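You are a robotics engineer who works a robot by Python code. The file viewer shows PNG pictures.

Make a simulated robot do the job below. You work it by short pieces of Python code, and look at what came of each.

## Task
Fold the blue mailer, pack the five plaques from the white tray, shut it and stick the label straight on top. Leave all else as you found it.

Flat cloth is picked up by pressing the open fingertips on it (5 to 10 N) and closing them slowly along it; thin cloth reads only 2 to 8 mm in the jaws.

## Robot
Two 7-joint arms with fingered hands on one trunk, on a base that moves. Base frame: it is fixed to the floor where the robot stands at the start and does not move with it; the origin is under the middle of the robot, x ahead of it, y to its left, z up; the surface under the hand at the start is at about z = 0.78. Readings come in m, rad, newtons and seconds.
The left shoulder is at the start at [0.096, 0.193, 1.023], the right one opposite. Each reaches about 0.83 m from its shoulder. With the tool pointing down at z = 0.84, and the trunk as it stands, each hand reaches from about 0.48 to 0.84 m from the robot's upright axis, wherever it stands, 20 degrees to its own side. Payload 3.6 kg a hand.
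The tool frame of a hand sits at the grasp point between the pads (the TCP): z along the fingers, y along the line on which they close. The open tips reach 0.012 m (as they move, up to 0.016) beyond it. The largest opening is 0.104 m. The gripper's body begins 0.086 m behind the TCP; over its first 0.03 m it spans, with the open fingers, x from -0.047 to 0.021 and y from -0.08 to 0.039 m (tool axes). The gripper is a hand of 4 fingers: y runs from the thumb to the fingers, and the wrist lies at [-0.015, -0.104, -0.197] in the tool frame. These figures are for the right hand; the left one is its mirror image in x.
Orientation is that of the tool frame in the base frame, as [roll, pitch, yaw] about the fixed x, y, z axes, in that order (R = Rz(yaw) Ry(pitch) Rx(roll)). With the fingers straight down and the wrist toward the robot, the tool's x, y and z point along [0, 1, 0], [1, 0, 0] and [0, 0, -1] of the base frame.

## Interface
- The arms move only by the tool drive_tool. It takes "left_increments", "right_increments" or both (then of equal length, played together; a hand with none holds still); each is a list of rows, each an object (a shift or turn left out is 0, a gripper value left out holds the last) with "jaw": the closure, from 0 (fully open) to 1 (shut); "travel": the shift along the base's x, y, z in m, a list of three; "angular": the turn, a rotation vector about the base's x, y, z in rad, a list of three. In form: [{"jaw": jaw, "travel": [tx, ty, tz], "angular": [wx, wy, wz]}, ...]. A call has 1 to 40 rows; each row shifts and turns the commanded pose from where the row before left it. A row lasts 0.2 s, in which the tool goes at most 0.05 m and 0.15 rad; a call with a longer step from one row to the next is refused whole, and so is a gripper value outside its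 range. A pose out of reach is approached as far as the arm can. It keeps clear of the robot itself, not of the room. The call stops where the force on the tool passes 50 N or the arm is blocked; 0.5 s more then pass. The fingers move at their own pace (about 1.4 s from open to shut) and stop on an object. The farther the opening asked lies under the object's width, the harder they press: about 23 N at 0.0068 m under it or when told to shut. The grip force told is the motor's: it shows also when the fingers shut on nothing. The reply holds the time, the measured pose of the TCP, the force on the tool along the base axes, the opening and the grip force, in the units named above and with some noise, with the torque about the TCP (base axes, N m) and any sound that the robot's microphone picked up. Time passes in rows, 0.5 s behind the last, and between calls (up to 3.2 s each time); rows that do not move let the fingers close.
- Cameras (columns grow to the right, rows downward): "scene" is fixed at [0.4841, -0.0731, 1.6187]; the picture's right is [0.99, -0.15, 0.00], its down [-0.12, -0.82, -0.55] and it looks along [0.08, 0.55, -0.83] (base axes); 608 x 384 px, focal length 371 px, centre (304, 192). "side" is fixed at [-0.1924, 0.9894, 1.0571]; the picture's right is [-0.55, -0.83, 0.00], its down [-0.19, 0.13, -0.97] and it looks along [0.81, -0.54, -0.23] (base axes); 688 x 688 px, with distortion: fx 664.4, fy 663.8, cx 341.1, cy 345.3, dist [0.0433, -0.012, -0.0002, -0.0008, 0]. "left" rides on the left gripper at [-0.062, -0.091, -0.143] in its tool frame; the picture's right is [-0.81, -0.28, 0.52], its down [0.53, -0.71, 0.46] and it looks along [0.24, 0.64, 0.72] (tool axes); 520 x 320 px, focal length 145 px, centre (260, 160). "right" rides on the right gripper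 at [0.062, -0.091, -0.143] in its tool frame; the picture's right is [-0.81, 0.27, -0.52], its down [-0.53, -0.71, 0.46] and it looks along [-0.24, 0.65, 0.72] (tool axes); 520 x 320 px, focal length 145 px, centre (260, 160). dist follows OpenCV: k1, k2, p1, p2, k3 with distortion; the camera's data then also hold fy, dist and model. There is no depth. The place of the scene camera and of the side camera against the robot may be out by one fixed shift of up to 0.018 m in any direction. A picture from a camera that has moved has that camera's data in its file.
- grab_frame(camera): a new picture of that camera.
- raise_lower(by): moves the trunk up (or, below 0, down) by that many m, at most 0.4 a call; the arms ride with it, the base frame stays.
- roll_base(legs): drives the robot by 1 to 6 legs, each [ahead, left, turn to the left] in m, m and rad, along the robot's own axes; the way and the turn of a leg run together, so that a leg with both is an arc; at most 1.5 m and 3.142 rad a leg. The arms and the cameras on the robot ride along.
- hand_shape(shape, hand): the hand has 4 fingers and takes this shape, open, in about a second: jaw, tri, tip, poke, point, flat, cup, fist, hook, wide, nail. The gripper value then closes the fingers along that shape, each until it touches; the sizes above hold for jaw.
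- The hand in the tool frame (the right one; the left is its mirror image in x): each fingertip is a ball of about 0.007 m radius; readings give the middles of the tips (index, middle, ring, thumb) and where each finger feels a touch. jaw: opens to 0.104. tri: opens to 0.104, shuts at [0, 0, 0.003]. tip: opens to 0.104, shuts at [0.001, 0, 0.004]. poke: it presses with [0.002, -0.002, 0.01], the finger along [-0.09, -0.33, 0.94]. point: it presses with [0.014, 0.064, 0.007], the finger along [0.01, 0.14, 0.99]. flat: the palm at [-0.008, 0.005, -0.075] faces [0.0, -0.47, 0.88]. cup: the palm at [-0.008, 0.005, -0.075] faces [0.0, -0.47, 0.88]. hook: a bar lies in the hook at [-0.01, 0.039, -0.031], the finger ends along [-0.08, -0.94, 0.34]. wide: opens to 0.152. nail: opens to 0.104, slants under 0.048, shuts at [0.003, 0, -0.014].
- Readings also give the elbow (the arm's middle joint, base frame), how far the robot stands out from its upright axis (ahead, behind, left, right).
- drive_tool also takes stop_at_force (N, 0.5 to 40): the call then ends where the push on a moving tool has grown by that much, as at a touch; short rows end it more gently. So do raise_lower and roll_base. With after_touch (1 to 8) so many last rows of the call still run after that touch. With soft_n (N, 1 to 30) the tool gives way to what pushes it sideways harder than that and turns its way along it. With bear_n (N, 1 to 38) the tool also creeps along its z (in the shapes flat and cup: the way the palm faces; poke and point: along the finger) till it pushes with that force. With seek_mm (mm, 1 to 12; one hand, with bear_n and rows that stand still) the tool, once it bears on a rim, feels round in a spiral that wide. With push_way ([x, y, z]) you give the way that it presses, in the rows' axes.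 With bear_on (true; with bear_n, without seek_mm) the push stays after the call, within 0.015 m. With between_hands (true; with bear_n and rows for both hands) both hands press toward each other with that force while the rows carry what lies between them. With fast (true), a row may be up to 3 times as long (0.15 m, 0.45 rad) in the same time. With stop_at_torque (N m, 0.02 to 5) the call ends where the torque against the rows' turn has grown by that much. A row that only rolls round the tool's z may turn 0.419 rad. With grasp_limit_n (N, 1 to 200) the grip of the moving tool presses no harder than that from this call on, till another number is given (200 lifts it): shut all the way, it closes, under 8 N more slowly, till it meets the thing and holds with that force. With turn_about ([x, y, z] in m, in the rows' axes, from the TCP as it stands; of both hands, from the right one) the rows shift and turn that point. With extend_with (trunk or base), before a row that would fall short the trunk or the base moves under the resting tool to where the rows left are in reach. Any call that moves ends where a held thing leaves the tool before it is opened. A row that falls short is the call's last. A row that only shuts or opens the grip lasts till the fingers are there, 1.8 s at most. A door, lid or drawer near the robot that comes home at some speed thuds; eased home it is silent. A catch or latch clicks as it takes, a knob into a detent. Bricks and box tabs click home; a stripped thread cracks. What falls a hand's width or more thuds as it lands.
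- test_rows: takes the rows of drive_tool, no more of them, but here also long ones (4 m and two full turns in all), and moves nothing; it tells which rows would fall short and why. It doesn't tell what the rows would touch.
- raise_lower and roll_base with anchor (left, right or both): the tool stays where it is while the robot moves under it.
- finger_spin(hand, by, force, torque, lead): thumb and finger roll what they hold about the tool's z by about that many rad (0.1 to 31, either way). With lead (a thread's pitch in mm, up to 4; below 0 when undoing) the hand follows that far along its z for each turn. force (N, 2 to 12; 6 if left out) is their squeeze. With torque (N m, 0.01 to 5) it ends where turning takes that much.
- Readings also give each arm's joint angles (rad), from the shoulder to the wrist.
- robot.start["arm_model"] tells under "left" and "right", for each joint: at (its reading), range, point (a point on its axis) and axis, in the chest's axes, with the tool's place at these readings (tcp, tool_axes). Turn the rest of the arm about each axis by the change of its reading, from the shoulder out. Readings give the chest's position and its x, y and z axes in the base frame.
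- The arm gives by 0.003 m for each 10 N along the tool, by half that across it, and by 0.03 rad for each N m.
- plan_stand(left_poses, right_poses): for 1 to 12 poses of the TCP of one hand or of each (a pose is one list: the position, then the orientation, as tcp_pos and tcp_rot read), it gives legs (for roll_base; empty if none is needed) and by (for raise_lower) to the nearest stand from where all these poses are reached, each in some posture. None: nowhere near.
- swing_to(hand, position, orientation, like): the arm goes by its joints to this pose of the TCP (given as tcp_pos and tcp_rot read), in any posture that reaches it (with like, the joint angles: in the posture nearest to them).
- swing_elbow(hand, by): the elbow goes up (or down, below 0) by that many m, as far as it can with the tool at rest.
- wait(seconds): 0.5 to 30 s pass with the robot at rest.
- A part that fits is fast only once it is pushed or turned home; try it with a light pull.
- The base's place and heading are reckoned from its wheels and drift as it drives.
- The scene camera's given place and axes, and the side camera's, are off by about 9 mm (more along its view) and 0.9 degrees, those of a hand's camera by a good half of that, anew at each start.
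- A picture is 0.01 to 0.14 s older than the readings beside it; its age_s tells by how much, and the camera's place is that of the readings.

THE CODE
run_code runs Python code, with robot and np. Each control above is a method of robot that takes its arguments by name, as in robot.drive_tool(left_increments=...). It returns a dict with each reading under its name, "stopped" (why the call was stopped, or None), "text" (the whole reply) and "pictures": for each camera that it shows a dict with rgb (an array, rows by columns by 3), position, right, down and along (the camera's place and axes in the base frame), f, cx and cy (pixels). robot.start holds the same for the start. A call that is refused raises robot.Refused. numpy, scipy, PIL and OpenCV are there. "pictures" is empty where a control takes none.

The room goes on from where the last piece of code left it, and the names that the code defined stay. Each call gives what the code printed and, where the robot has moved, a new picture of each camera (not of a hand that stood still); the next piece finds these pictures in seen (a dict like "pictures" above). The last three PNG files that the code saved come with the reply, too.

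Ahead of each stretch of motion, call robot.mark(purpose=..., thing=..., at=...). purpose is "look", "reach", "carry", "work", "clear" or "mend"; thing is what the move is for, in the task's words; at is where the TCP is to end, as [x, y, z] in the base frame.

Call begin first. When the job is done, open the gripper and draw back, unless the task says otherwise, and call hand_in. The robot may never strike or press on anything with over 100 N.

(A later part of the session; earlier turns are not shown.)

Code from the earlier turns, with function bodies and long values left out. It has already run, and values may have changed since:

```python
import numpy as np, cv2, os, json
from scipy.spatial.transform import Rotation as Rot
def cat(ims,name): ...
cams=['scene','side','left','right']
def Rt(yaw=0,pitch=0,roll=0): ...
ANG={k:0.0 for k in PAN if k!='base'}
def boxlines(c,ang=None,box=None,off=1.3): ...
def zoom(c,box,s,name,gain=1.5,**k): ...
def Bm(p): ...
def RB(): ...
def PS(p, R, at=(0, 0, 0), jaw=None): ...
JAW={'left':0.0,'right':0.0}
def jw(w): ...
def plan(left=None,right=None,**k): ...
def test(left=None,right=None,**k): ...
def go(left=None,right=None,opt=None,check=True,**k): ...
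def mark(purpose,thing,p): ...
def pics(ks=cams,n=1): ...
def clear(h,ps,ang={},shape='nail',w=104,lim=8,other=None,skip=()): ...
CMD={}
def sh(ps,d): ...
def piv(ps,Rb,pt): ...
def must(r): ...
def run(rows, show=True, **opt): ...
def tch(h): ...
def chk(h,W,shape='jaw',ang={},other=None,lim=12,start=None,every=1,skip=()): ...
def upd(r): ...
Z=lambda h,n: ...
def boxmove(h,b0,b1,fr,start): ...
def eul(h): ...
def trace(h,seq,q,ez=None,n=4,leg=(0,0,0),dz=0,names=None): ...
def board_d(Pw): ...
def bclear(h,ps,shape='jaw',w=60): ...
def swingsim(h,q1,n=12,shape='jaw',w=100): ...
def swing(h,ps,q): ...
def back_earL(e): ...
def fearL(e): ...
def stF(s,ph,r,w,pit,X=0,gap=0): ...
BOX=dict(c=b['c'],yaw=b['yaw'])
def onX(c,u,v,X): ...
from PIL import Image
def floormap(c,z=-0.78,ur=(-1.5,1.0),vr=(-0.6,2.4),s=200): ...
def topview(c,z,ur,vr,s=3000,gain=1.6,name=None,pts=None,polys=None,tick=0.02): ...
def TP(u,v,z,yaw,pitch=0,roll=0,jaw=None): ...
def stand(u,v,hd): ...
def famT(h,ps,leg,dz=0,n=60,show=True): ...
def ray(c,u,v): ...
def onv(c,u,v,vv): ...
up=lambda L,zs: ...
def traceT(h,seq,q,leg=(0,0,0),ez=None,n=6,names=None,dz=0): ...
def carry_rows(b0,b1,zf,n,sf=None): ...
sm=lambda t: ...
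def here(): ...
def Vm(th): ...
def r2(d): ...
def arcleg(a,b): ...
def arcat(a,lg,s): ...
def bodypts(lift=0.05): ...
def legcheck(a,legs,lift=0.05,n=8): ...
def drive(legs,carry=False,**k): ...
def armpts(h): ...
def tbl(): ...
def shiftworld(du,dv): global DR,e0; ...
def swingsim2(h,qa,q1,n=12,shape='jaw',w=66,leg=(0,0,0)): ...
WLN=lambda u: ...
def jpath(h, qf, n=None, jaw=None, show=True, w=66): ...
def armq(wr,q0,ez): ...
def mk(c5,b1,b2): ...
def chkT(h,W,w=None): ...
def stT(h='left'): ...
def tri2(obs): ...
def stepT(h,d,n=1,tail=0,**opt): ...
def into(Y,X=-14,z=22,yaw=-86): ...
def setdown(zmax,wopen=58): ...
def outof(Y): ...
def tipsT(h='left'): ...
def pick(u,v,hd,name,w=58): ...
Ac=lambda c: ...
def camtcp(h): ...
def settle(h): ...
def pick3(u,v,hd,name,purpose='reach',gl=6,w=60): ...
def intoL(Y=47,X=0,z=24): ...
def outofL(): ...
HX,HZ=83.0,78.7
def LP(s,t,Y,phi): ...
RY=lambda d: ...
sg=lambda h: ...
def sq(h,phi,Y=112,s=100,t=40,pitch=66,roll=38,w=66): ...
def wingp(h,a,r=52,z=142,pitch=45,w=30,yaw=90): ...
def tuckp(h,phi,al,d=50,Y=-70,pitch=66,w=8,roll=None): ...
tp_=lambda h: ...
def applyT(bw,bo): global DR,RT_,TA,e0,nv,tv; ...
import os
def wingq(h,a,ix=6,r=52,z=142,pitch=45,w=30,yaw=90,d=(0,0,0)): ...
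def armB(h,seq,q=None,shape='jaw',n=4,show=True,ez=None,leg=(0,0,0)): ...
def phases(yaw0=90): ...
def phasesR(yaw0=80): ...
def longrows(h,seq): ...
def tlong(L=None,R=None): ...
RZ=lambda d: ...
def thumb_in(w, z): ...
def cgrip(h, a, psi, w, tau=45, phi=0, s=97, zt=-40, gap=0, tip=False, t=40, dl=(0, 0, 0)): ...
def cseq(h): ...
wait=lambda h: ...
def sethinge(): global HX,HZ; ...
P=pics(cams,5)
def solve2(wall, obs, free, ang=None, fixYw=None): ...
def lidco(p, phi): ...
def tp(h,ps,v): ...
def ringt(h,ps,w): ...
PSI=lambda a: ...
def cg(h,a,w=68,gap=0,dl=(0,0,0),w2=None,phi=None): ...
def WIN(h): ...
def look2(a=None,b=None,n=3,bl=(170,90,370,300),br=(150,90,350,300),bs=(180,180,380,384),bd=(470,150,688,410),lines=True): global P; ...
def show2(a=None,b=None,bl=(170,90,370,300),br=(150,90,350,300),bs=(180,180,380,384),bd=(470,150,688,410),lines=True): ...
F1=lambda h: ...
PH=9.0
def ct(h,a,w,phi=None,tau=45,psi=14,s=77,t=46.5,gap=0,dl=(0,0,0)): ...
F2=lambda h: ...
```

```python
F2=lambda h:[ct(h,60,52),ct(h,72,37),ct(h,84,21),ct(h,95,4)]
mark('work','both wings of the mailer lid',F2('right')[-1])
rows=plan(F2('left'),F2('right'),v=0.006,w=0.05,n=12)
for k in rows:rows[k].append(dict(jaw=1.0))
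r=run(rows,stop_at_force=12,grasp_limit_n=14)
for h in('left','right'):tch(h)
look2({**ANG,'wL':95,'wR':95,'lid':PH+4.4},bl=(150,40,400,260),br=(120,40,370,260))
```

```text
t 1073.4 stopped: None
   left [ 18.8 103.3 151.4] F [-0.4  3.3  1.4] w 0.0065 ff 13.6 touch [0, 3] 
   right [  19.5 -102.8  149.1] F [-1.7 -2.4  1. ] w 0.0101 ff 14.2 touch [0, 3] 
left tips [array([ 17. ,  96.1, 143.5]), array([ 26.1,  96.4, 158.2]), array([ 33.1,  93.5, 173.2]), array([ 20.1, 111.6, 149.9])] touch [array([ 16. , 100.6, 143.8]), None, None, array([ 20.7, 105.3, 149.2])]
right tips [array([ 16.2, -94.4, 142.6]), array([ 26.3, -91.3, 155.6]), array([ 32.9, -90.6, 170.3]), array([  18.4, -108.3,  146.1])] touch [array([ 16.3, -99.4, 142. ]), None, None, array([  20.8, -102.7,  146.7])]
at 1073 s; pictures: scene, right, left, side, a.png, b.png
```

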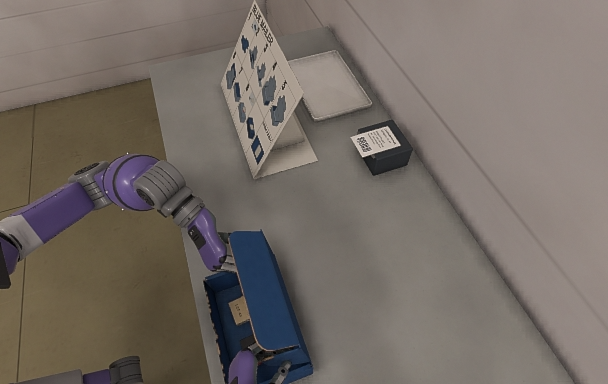

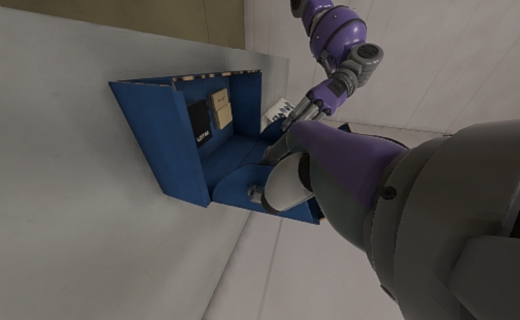

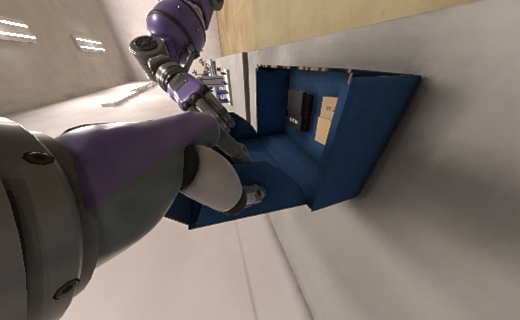

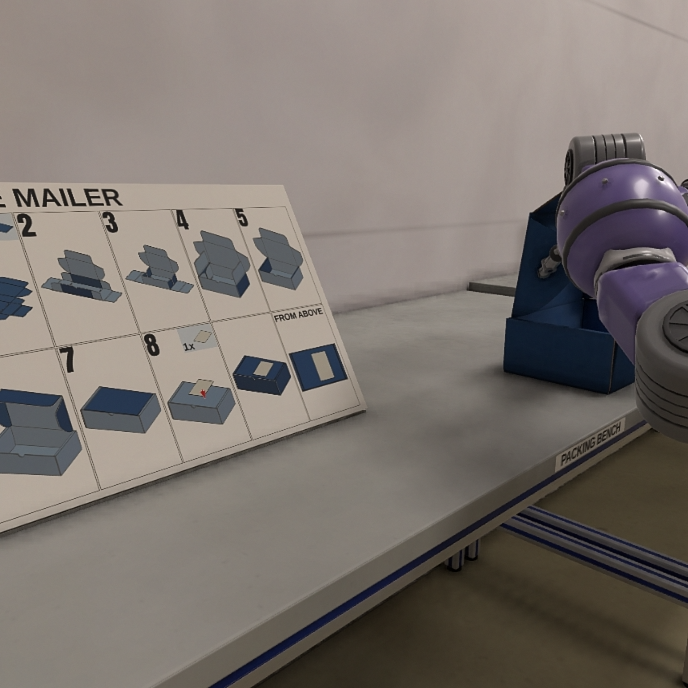

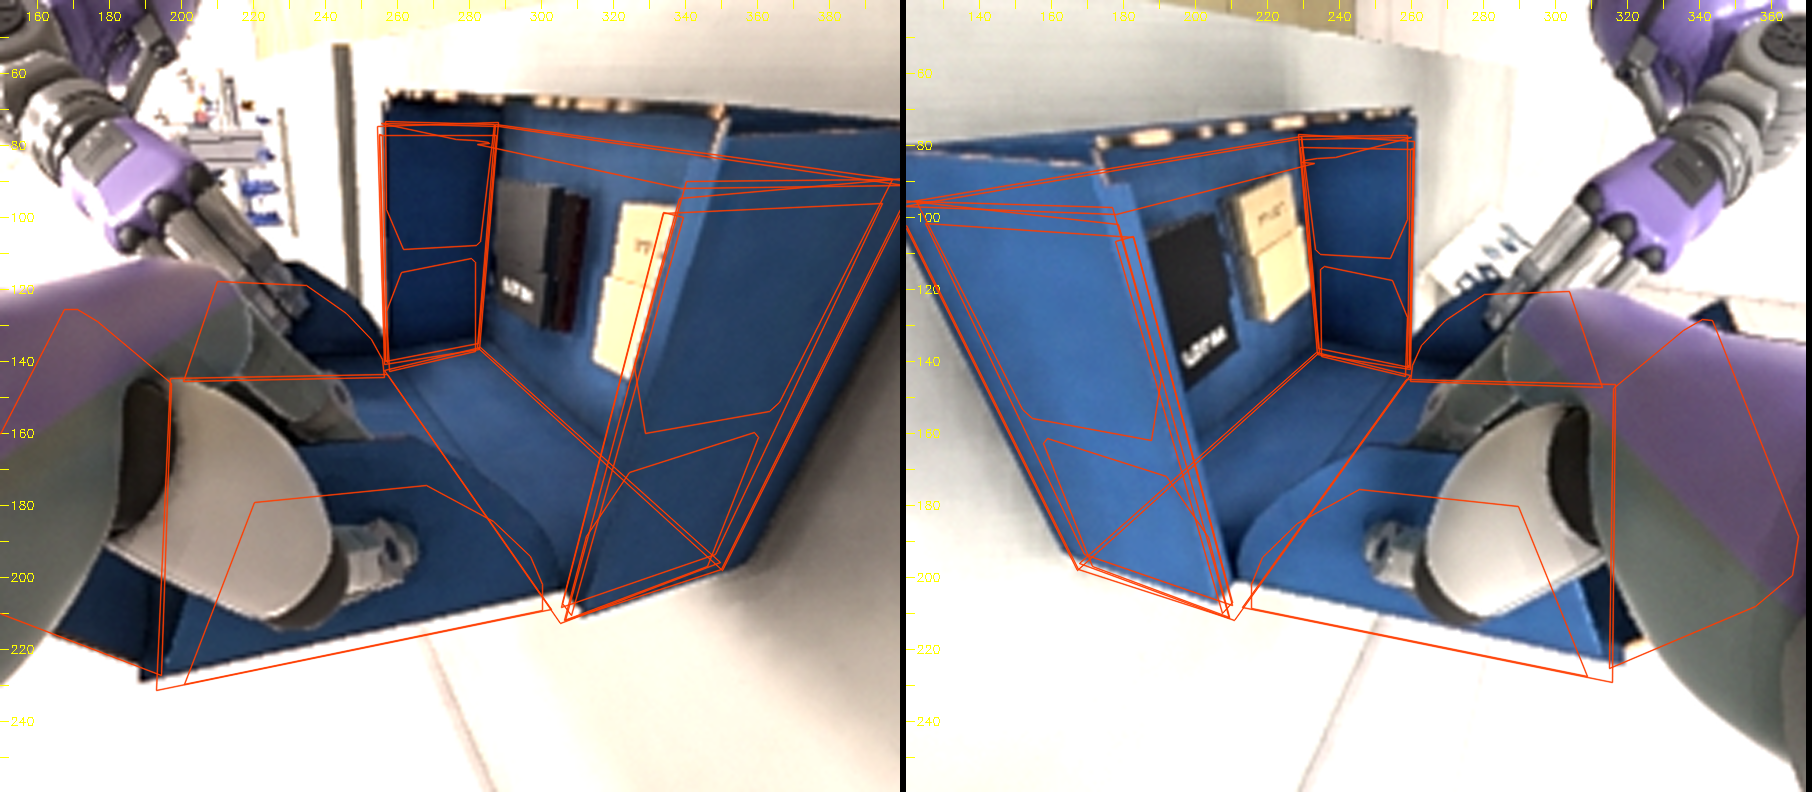

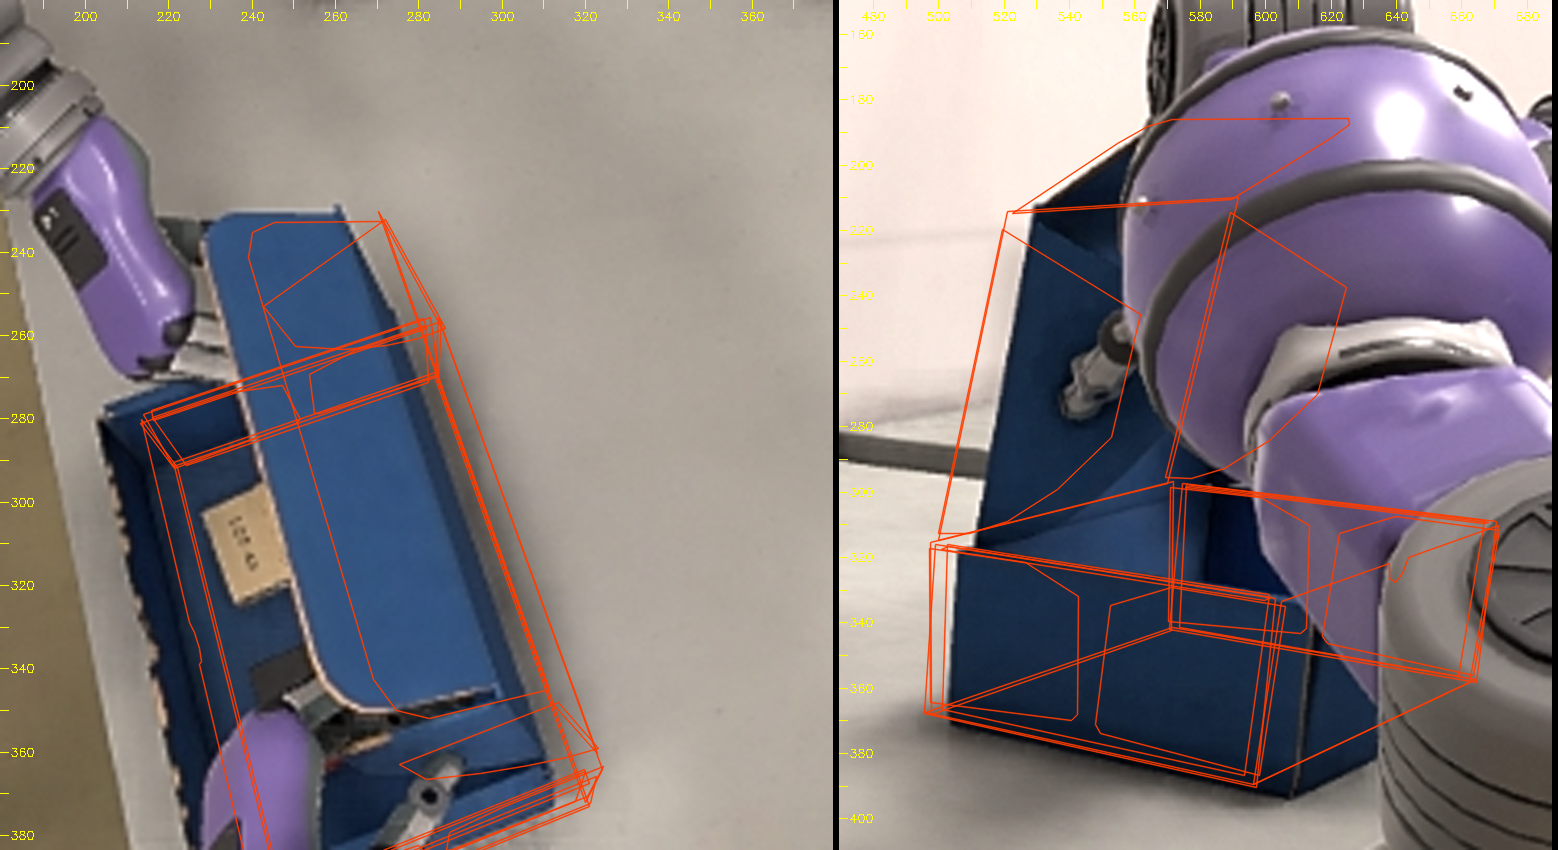

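```python
zoom(P['left'],(180,55,430,240),5.6,'a.png',1.9);zoom(P['right'],(95,60,345,240),5.6,'b.png',2.4);
```

```text
at 1073 s; pictures: a.png, b.png
```

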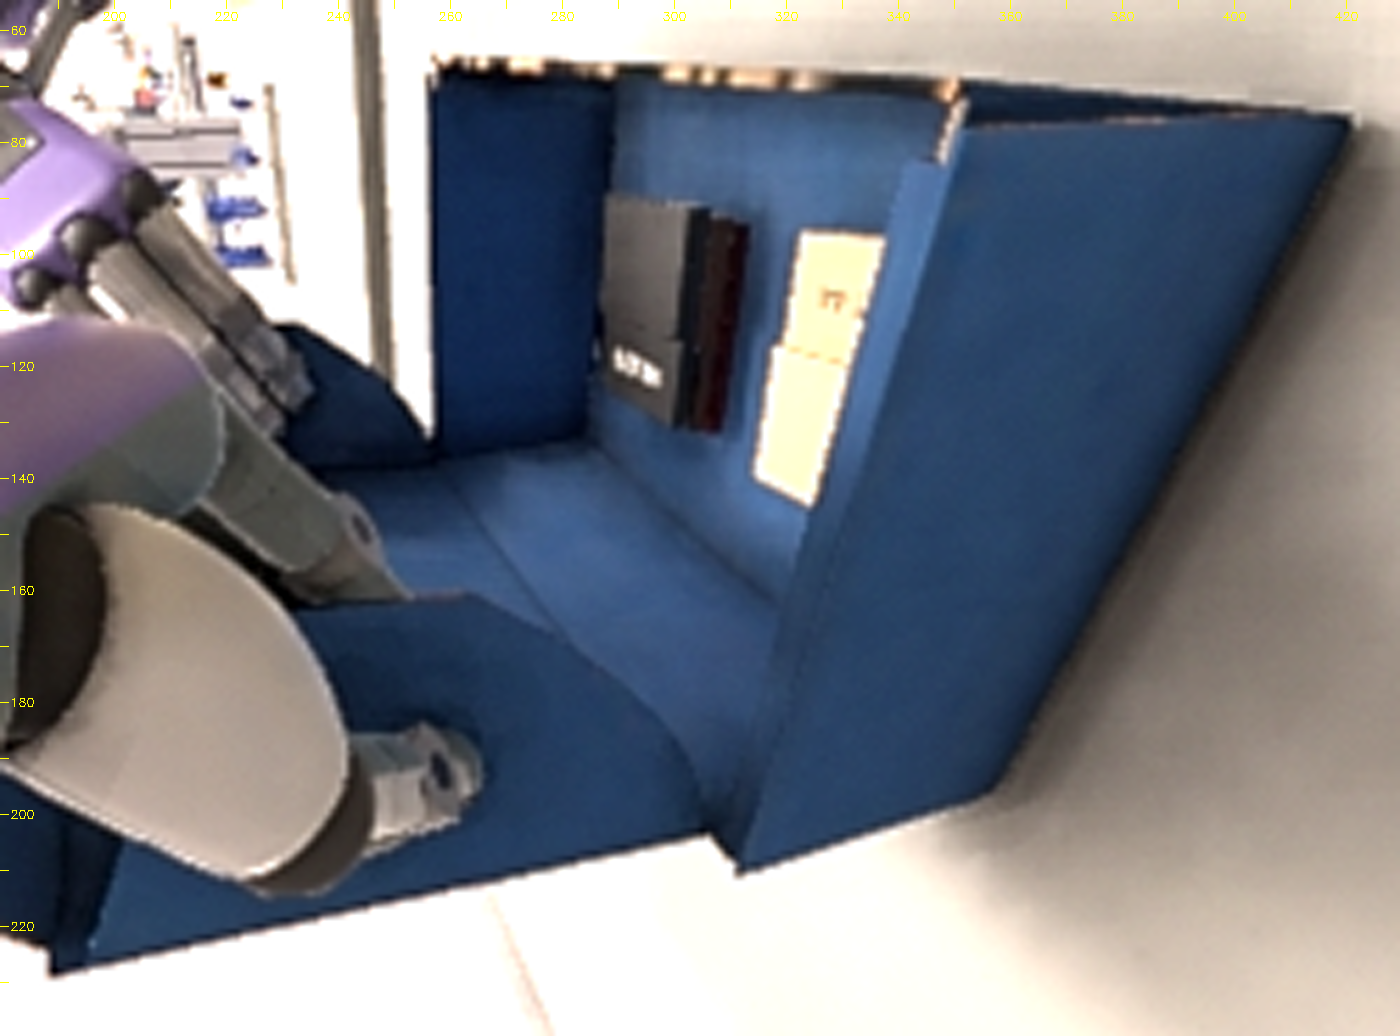

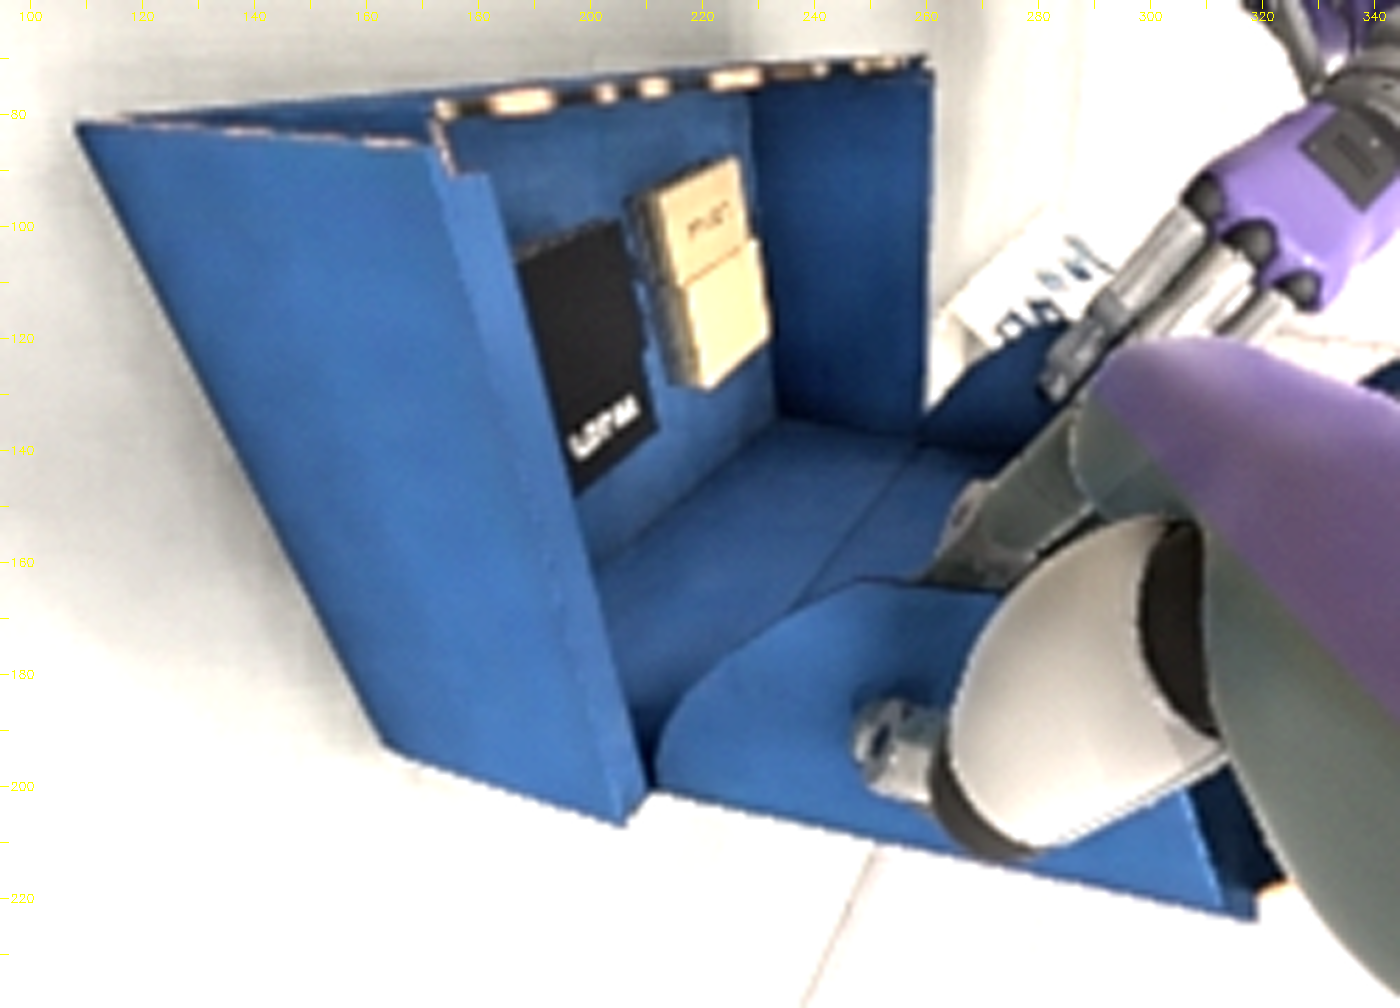

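```python
cl,cr=P['left'],P['right']
wall=[(cl,(-1,1,0),(421,75.5)),(cl,(1,1,0),(357,196)),(cl,(1,1,1),(311.5,211)),(cl,(-1,1,1),(351.5,77.5)),
      (cr,(-1,-1,0),(108,82)),(cr,(1,-1,0),(163,192.5)),(cr,(1,-1,1),(206,207.5)),(cr,(-1,-1,1),(171,86))]
obs=[(cl,'wL',(220,177),-1.3,(263,161)),(cl,'lid',(303,109.5),-1.3,(188.5,229)),(cl,'lid',(157,109.5),-1.3,(305.5,203.5)),(cl,'F',(-153,116.5),-1.3,(351,68.5)),
     (cr,'wR',(220,-177),-1.3,(247,163.5)),(cr,'lid',(303,-109.5),-1.3,(319,224)),(cr,'lid',(157,-109.5),-1.3,(211,201)),(cr,'F',(-153,-116.5),-1.3,(172.5,77))]
a1,bh=solve2(wall,obs,('lid','wL','wR','B','F'),ang={'wL':98,'wR':98})
show2(a1,bh,bl=(170,50,430,250),br=(95,50,355,250))
```

```text
{'lid': 6.0, 'wL': 107.2, 'wR': 96.8, 'B': 90.4, 'F': 85.3} dx,dy,yaw,dYw,dz [-12.    2.7  -0.1   0.4  -1.4] 
res [ 1.  -0.5  0.8 -0.9 -0.5 -0.6 -1.3  1.5 -2.1 -0.7 -0.5  0.3  1.  -0.7  1.7  0.7  0.2 -0.3  2.1  0.1 -0.8 -0.4 -1.  -0.4  0.5  0.4 -1.3 -1.3  2.  -0.9  0.4 -0.1]
at 1073 s; pictures: a.png, b.png
```

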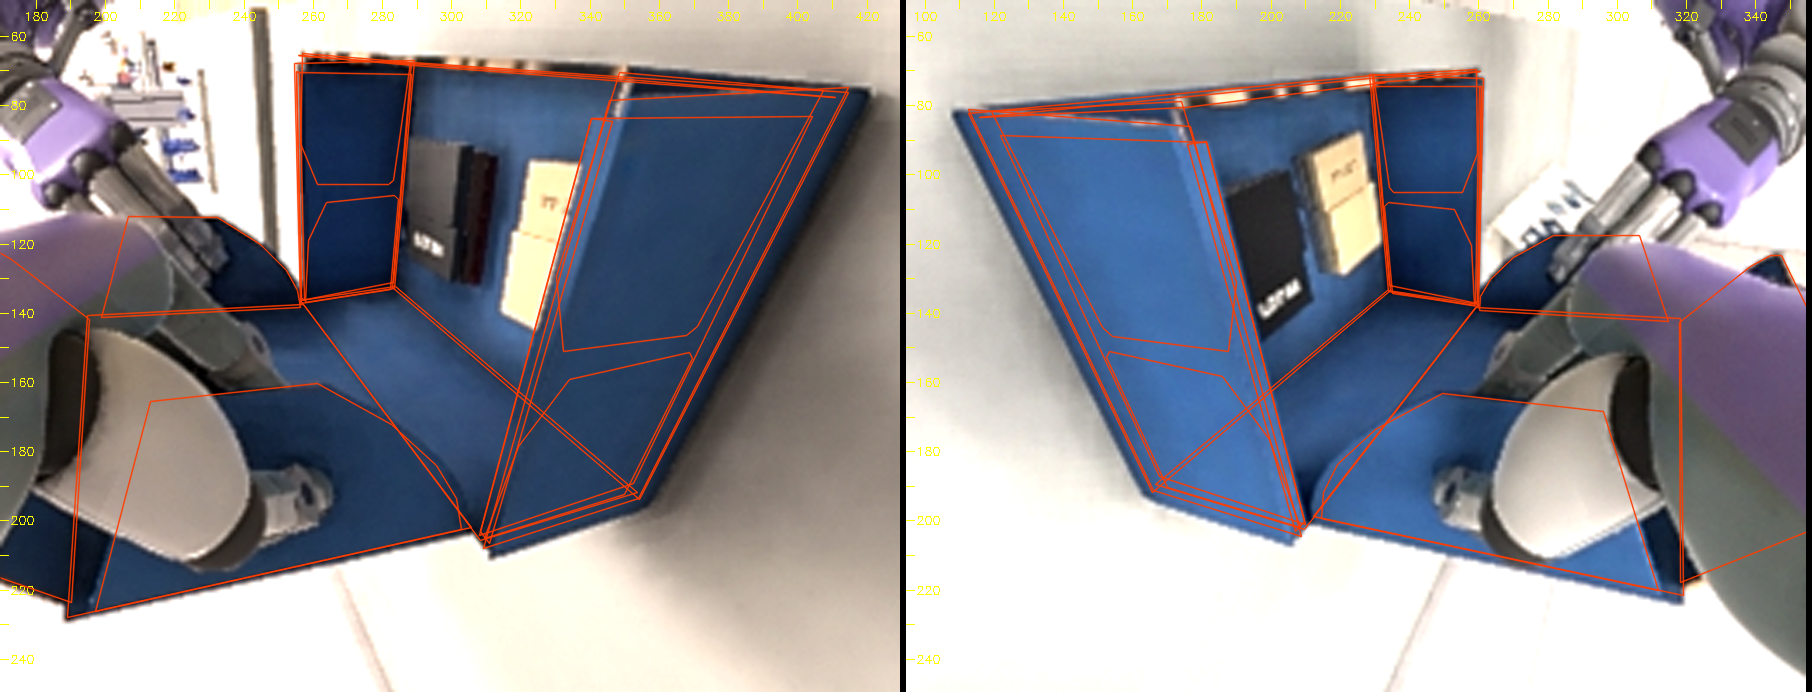

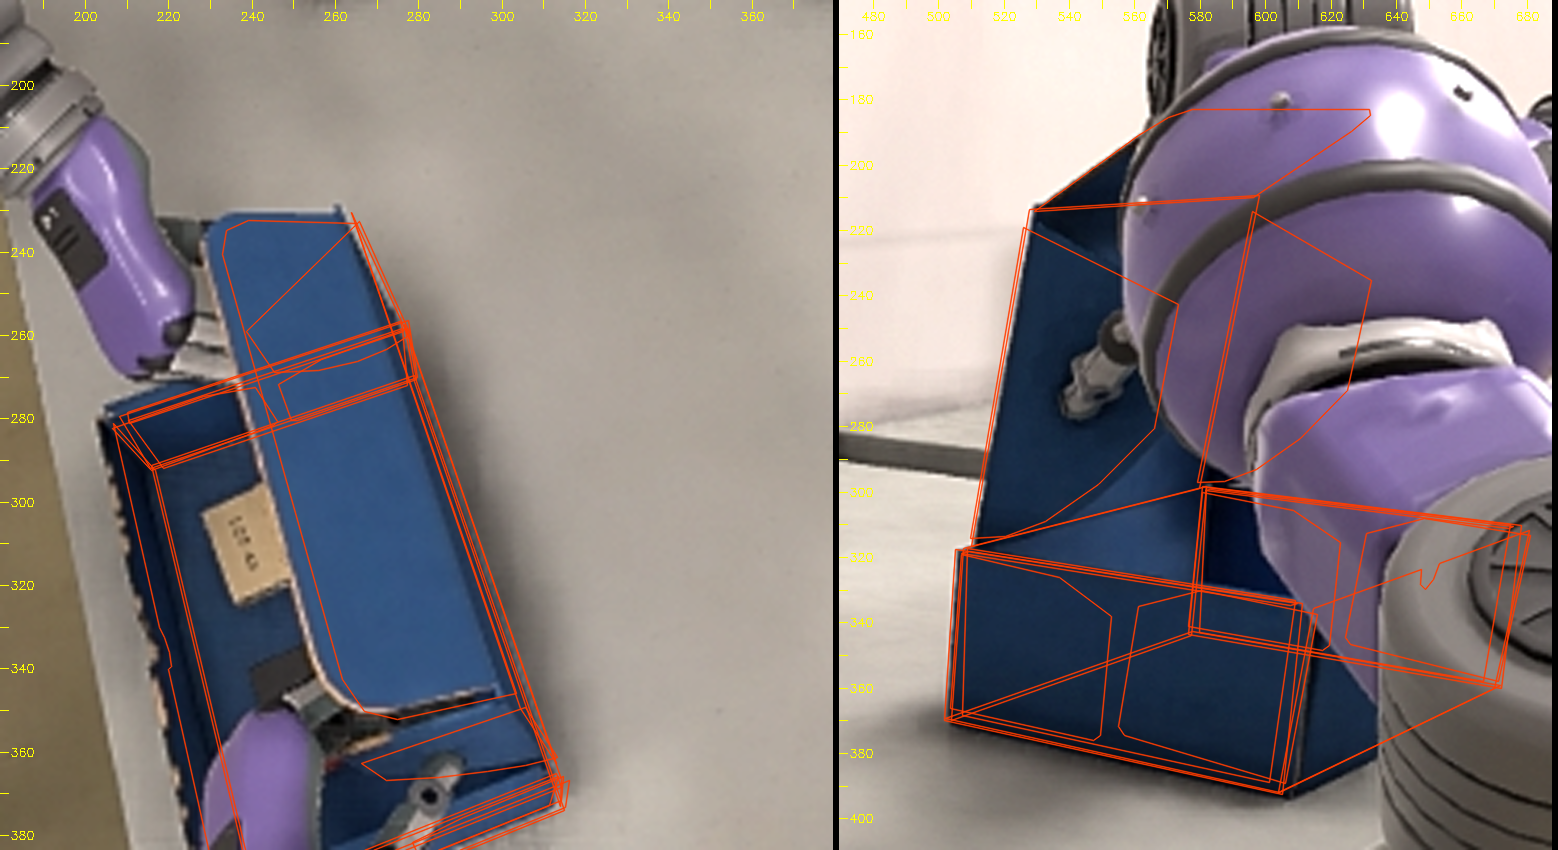

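```python
bh['c']=bh['c']-RB()@np.array([0,0.7,0])/1000
BOX.update(bh);ANG.update(B=90.3,lid=6.2,wL=102,wR=98,F=85.5);sethinge();PH=ANG['B']-90+ANG['lid']
for h in('left','right'):settle(h);print(lidco(Bm(CMD[h][0]),PH).round(1))
def swing(h,dphi,k=0.62):
    p=piv(CMD[h],RY(-dphi),[HX,0,HZ]);return (p[0],RB()@RY(-k*dphi)@RB().T@CMD[h][1],None)
for k in(0.5,0.62,0.75):
  for phi in(36,42,46):
    print(k,phi,Bm(swing('left',phi-PH,k)[0]).round(),clear('left',swing('left',phi-PH,k),{'lid':phi},shape='jaw',w=5,lim=22,skip=('wL',)))
SW=lambda h:[swing(h,d) for d in np.linspace(0,42-PH,7)[1:]]
print(test(SW('left'),SW('right')))
for h in('left','right'):armB(h,SW(h)[-2:]);
```

```text
hinge 75.58635885731786 80.29891708754666
settle left [-0.2 -0.4 -1.3] vs cmd [-0.5 -2.6  0.2]
[ 74.5  37.1 101. ]
settle right [ 0.1 -1.3  1.2] vs cmd [-0.2  1.4  0.4]
[  74.5   35.9 -105.9]
0.5 36 [  2. 101. 119.] ['f-lid 7', 'palm-tuck 7', 'f-tuck 21']
0.5 42 [ -2. 101. 111.] ['f-lid 7', 'palm-tuck 3', 'f-tuck 18']
0.5 46 [ -4. 101. 105.] ['f-lid 6', 'palm-tuck -0', 'f-tuck 15', 'th-sL 19', 'th-tL 17', 'f-tL 19', 'th-iL 17', 'f-iL 19']
0.62 36 [  2. 101. 119.] ['f-lid 8', 'palm-tuck 13']
0.62 42 [ -2. 101. 111.] ['f-lid 8', 'palm-tuck 9']
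0.62 46 [ -4. 101. 105.] ['palm-F 16', 'f-F 18', 'f-lid 7', 'palm-tuck 7', 'f-tuck 21', 'th-sL 19', 'th-tL 18', 'f-tL 19', 'th-iL 18', 'f-iL 19']
0.75 36 [  2. 101. 119.] ['f-lid 10', 'palm-tuck 19']
0.75 42 [ -2. 101. 111.] ['palm-F 18', 'f-F 21', 'f-lid 9', 'palm-tuck 16']
0.75 46 [ -4. 101. 105.] ['palm-F 9', 'f-F 12', 'f-lid 9', 'palm-tuck 15', 'palm-eFL 21', 'th-sL 20', 'palm-tL 21', 'th-tL 18', 'f-tL 19', 'palm-iL 21', 'th-iL 18', 'f-iL 19']
5 rows: ['every row is in reach']
True
 0 [  2. 101. 119.] [ 1.21  0.96 -0.53  2.28  1.08 -0.75 -1.3 ] err 0 elb [-329.  438.  100.] d 0.305 board hand 282 arm 294 bench 124
 1 [ -2. 101. 111.] [ 1.13  0.97 -0.52  2.3   1.01 -0.67 -1.33] err 0 elb [-342.  440.   93.] d 0.299 board hand 281 arm 294 bench 119
 0 [   3. -106.  119.] [ 1.26  0.98 -0.6   2.26 -2.04  0.7   1.84] err 0 elb [-333. -445.  110.] d 0.309 board hand 476 arm 650 bench 126
 1 [  -1. -106.  112.] [ 1.19  1.   -0.59  2.28 -2.12  0.62  1.82] err 0 elb [-345. -448.  103.] d 0.303 board hand 477 arm 649 bench 120
at 1073 s; pictures: scene, side
```

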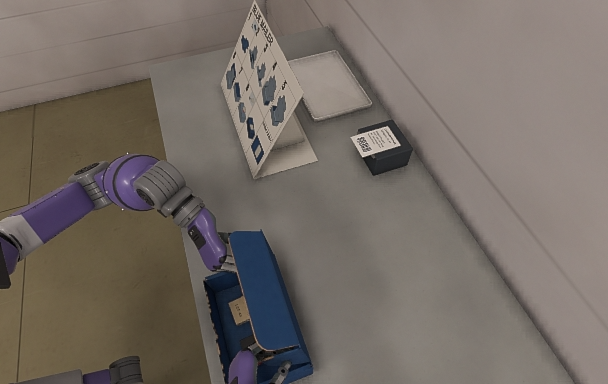

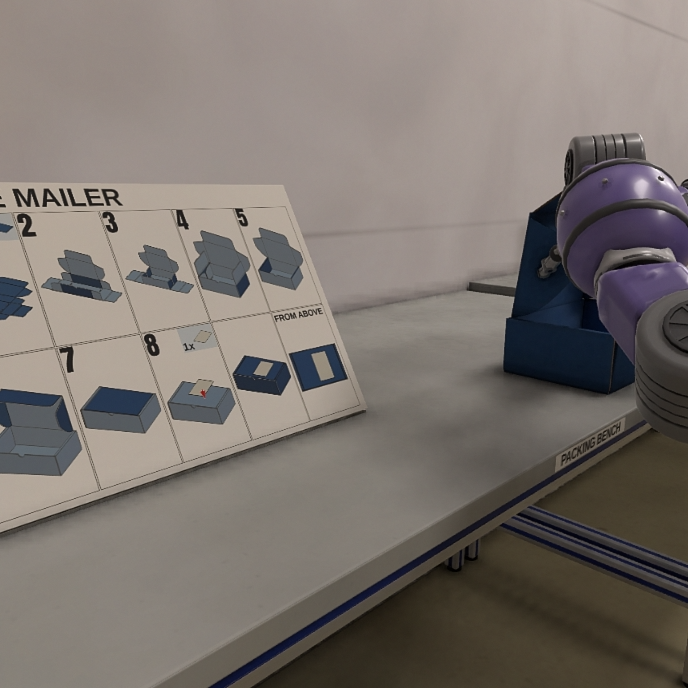

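```python
PE=40
SW=lambda h:[swing(h,d,0.75) for d in np.linspace(0,PE-PH,7)[1:]]
def HP(h,p,psi,tau,w,pitch=0): return PS([p[0],sg(h)*p[1],p[2]],RZ(-sg(h)*psi)@RY(-tau)@Rt(-90*sg(h),pitch),jaw=jw(w))
OUT=lambda h:[HP(h,(-18,105,118),26,77,32),HP(h,(-45,106,122),38,76,32),HP(h,(-72,114,127),48,75,32),HP(h,(-85,165,150),50,62,36)]
def top(phi,al,d=50,sf=133,Y=-5,yaw=-20,gt=0,gf=0,h='left'):
    a=np.radians(al);T=LP(148+d*np.cos(a)+(8.3+gt)*np.sin(a),d*np.sin(a)-(8.3+gt)*np.cos(a),Y,phi);Fg=LP(sf,-8.3-gf,Y,phi)
    v=Fg-T;pit=np.degrees(np.arctan2(v[2],v[0]));L=np.linalg.norm(v)/np.cos(np.radians(yaw));w=L-14
    return PS(T,RY(-pit)@Rt(yaw,0),(0,-(w/2+7),2.5),jaw=jw(w)),w,pit
AE={'lid':PE,'wL':88,'wR':88}
for h in('left','right'):
    print(h,np.degrees(Rot.from_matrix(RB().T@SW(h)[-1][1]@HP(h,(0,0,0),14,78,0)[1].T@RB()).as_rotvec()).round(1))
    J0=JAW[h];JAW[h]=jw(32);chk(h,OUT(h),ang=AE,start=SW(h)[-1][:2],lim=12);JAW[h]=J0
qL,_=armB('left',SW('left')[-1:]+OUT('left'));qR,_=armB('right',SW('right')[-1:]+OUT('right'))
for yaw in(-20,-35):
    TS=[top(*x,yaw=yaw) for x in((40,48),(47,64),(53,80),(59,96),(64,102),(68,100))]
    print('yaw',yaw,[(round(w),round(p)) for _,w,p in TS])
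    armB('left',[OUT('left')[-1],HP('left',(-70,150,245),0,10,50),sh(TS[0][0],(0,0,30))]+[t[0] for t in TS],qL)
BK=[PS([-40,-190,130],Rt(100,40)),PS([100,-170,80],Rt(90,45)),PS([110,-40,50],Rt(90,45)),PS([92,-20,48],Rt(90,45))]
armB('right',[OUT('right')[-1]]+BK,qR);
```

```text
left [ 7.4 -1.7  2.7]
   0 [ -1. 101. 114.] ['th-wL 4']
   1 [ -3. 102. 114.] ['th-wL 4']
   2 [ -7. 103. 116.] ['th-wL 5']
   3 [-14. 104. 117.] ['th-wL 5']
   4 [-24. 105. 119.] ['th-wL 5']
   5 [-38. 105. 121.] ['th-wL 3']
   6 [-54. 108. 123.] ['th-wL 4']
   7 [-70. 113. 126.] ['th-wL 7']
right [-7.3 -2.1 -2.7]
   0 [   0. -106.  114.] ['f-lid 11', 'th-wR 9']
   1 [  -2. -106.  115.] ['th-wR 8']
   2 [  -7. -105.  116.] ['th-wR 7']
   3 [ -14. -105.  117.] ['th-wR 6']
   4 [ -24. -105.  119.] ['th-wR 4']
   5 [ -38. -105.  121.] ['th-wR 3']
   6 [ -55. -107.  123.] ['th-wR 3']
   7 [ -71. -113.  126.] ['th-wR 6']
 0 [ -1. 101. 114.] [ 1.1   0.97 -0.51  2.31  0.97 -0.62 -1.35] err 0 elb [-347.  440.   90.] d 0.297 board hand 278 arm 296 bench 116
 1 [-18. 105. 118.] [ 1.13  1.12 -0.54  2.17  1.92 -0.5  -2.12] err 0 elb [-360.  465.  126.] d 0.333 board hand 243 arm 256 bench 115
 2 [-45. 106. 122.] [ 1.08  1.09 -0.42  2.09  2.19 -0.78 -2.37] err 0 elb [-362.  462.  118.] d 0.351 board hand 230 arm 241 bench 114
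 3 [-72. 114. 127.] [ 1.08  1.09 -0.37  2.04  2.33 -1.   -2.48] err 0 elb [-362.  462.  120.] d 0.365 board hand 222 arm 232 bench 115
 4 [-85. 165. 150.] [ 1.26  1.21 -0.39  1.96  2.38 -1.24 -2.28] err 0 elb [-360.  478.  164.] d 0.382 board hand 227 arm 236 bench 131
 0 [   0. -106.  114.] [ 1.16  1.   -0.59  2.29 -2.17  0.58  1.8 ] err 0 elb [-349. -448.  100.] d 0.302 board hand 477 arm 649 bench 117
 1 [ -18. -105.  118.] [ 1.21  1.12 -0.64  2.15 -1.2   0.48  1.01] err 0 elb [-360. -467.  131.] d 0.337 board hand 479 arm 658 bench 115
 2 [ -45. -106.  122.] [ 1.16  1.09 -0.51  2.08 -0.93  0.76  0.76] err 0 elb [-362. -464.  123.] d 0.354 board hand 490 arm 684 bench 114
 3 [ -72. -114.  127.] [ 1.16  1.09 -0.46  2.03 -0.79  0.99  0.65] err 0 elb [-362. -465.  125.] d 0.368 board hand 506 arm 700 bench 115
 4 [ -85. -165.  150.] [ 1.34  1.2  -0.48  1.95 -0.75  1.23  0.85] err 0 elb [-361. -480.  167.] d 0.385 board hand 537 arm 723 bench 131
yaw -20 [(58, -14), (57, 5), (55, 23), (52, 42), (50, 52), (51, 54)]
 0 [-85. 165. 150.] [ 1.26  1.21 -0.39  1.96  2.38 -1.24 -2.28] err 0 elb [-360.  478.  164.] d 0.382 board hand 245 arm 250 bench 167
 1 [-70. 150. 245.] [ 2.16  0.89 -0.84  1.8   1.96 -1.62 -0.58] err 0 elb [-240.  419.  257.] d 0.419 board hand 288 arm 286 bench 199
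 2 [-36. -17. 228.] [ 2.43  0.39 -1.22  1.64  1.51 -1.67  0.94] err 0 elb [-165.  281.  321.] d 0.453 board hand 353 arm 319 bench 214
 3 [-36. -17. 198.] [ 2.37  0.41 -1.25  1.7   1.47 -1.63  0.97] err 0 elb [-163.  288.  305.] d 0.441 board hand 417 arm 314 bench 235
 4 [-49. -17. 177.] [ 2.36  0.5  -1.33  2.08  1.14 -1.56  1.2 ] err 0 elb [-171.  314.  297.] d 0.356 board hand 420 arm 311 bench 229
 5 [-56. -17. 156.] [ 2.33  0.52 -1.47  2.34  0.72 -1.62  1.39] err 0 elb [-171.  318.  284.] d 0.289 board hand 423 arm 302 bench 215
 6 [-59. -16. 137.] [ 2.27  0.47 -1.73  2.47  0.18 -1.77  1.51] err 0 elb [-163.  304.  259.] d 0.253 board hand 425 arm 286 bench 187
 7 [-61. -16. 124.] [ 2.22  0.42 -1.91  2.48 -0.14 -1.87  1.54] err 0 elb [-158.  290.  241.] d 0.252 board hand 426 arm 278 bench 156
 8 [-64. -16. 115.] [ 2.2   0.4  -1.97  2.47 -0.23 -1.9   1.55] err 0 elb [-156.  284.  233.] d 0.254 board hand 427 arm 274 bench 145
yaw -35 [(69, -14), (67, 5), (65, 23), (61, 42), (60, 52), (60, 54)]
 0 [-85. 165. 150.] [ 1.26  1.21 -0.39  1.96  2.38 -1.24 -2.28] err 0 elb [-360.  478.  164.] d 0.382 board hand 245 arm 250 bench 167
 1 [-70. 150. 245.] [ 2.16  0.89 -0.84  1.8   1.96 -1.62 -0.58] err 0 elb [-240.  419.  257.] d 0.419 board hand 288 arm 286 bench 199
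 2 [-36. -29. 228.] [ 2.39  0.39 -1.19  1.6   1.58 -1.58  0.68] err 0 elb [-163.  283.  310.] d 0.461 board hand 353 arm 312 bench 211
 3 [-36. -29. 198.] [ 2.33  0.42 -1.21  1.66  1.54 -1.54  0.7 ] err 0 elb [-162.  290.  293.] d 0.449 board hand 432 arm 306 bench 224
 4 [-49. -28. 177.] [ 2.31  0.52 -1.28  2.04  1.21 -1.43  0.9 ] err 0 elb [-172.  320.  285.] d 0.365 board hand 436 arm 303 bench 217
 5 [-56. -28. 156.] [ 2.27  0.56 -1.4   2.31  0.77 -1.45  1.08] err 0 elb [-175.  330.  269.] d 0.296 board hand 443 arm 296 bench 202
 6 [-59. -27. 137.] [ 2.18  0.54 -1.61  2.47  0.21 -1.57  1.18] err 0 elb [-172.  325.  238.] d 0.254 board hand 441 arm 280 bench 171
 7 [-61. -26. 124.] [ 2.12  0.51 -1.77  2.48 -0.12 -1.63  1.19] err 2 elb [-170.  318.  216.] d 0.250 board hand 437 arm 269 bench 149
 8 [-64. -26. 115.] [ 2.09  0.5  -1.82  2.48 -0.23 -1.66  1.2 ] err 2 elb [-170.  315.  206.] d 0.250 board hand 436 arm 265 bench 139
 0 [ -85. -165.  150.] [ 1.34  1.2  -0.48  1.95 -0.75  1.23  0.85] err 0 elb [-361. -480.  167.] d 0.385 board hand 576 arm 755 bench 167
 1 [ -40. -190.  130.] [ 1.69  0.91 -0.82  1.31 -0.62  1.57  1.8 ] err 0 elb [-271. -429.  161.] d 0.511 board hand 570 arm 746 bench 119
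 2 [ 100. -170.   80.] [ 1.92  0.44 -0.87  0.06 -0.78  1.71  1.49] err 167 elb [-176. -310.  181.] d 0.602 board hand 530 arm 699 bench 47
 3 [110. -40.  50.] [ 1.96  0.12 -0.89  0.08 -0.82  1.61  1.37] err 6 elb [-152. -211.  189.] d 0.602 board hand 399 arm 574 bench 62
 4 [ 92. -20.  48.] [ 1.96  0.08 -0.88  0.06 -0.83  1.61  1.36] err 21 elb [-152. -200.  187.] d 0.602 board hand 380 arm 558 bench 55
at 1073 s; pictures: none, as the robot has not moved
```

```python
mark('work','mailer lid',SW('right')[-1])
r=go(SW('left'),SW('right'),v=0.008,w=0.07,opt=dict(stop_at_force=10))
for h in('left','right'):tch(h)
look2({**ANG,'lid':PE},bl=(150,20,450,300),br=(70,20,370,300),bs=(150,200,350,384),bd=(470,200,688,410))
```

```text
8 rows: ['every row is in reach']
t 1076.0 stopped: None
   left [  0.7 102.8 115. ] F [1.2 5.2 0.7] w 0.0062 ff 14.1 touch [0, 3] 
   right [   1.8 -104.   115. ] F [-1.3 -4.2  1.1] w 0.0056 ff 14.1 touch [0, 3] 
left tips [array([  1.2,  95.4, 108.6]), array([  4.4,  95.8, 124.3]), array([  4.1,  92.9, 140.8]), array([  3.3, 109.4, 114.7])] touch [array([  0.3,  99.5, 108.6]), None, None, array([  5. , 105.4, 115.8])]
right tips [array([  2.3, -94.3, 106.7]), array([  4.6, -93.5, 124.3]), array([  5.4, -94.4, 140.4]), array([   3. , -108.5,  113.1])] touch [array([   2.2, -100.6,  107.5]), None, None, array([   4.1, -102.7,  112.9])]
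at 1076 s; pictures: scene, right, left, side, a.png, b.png
```

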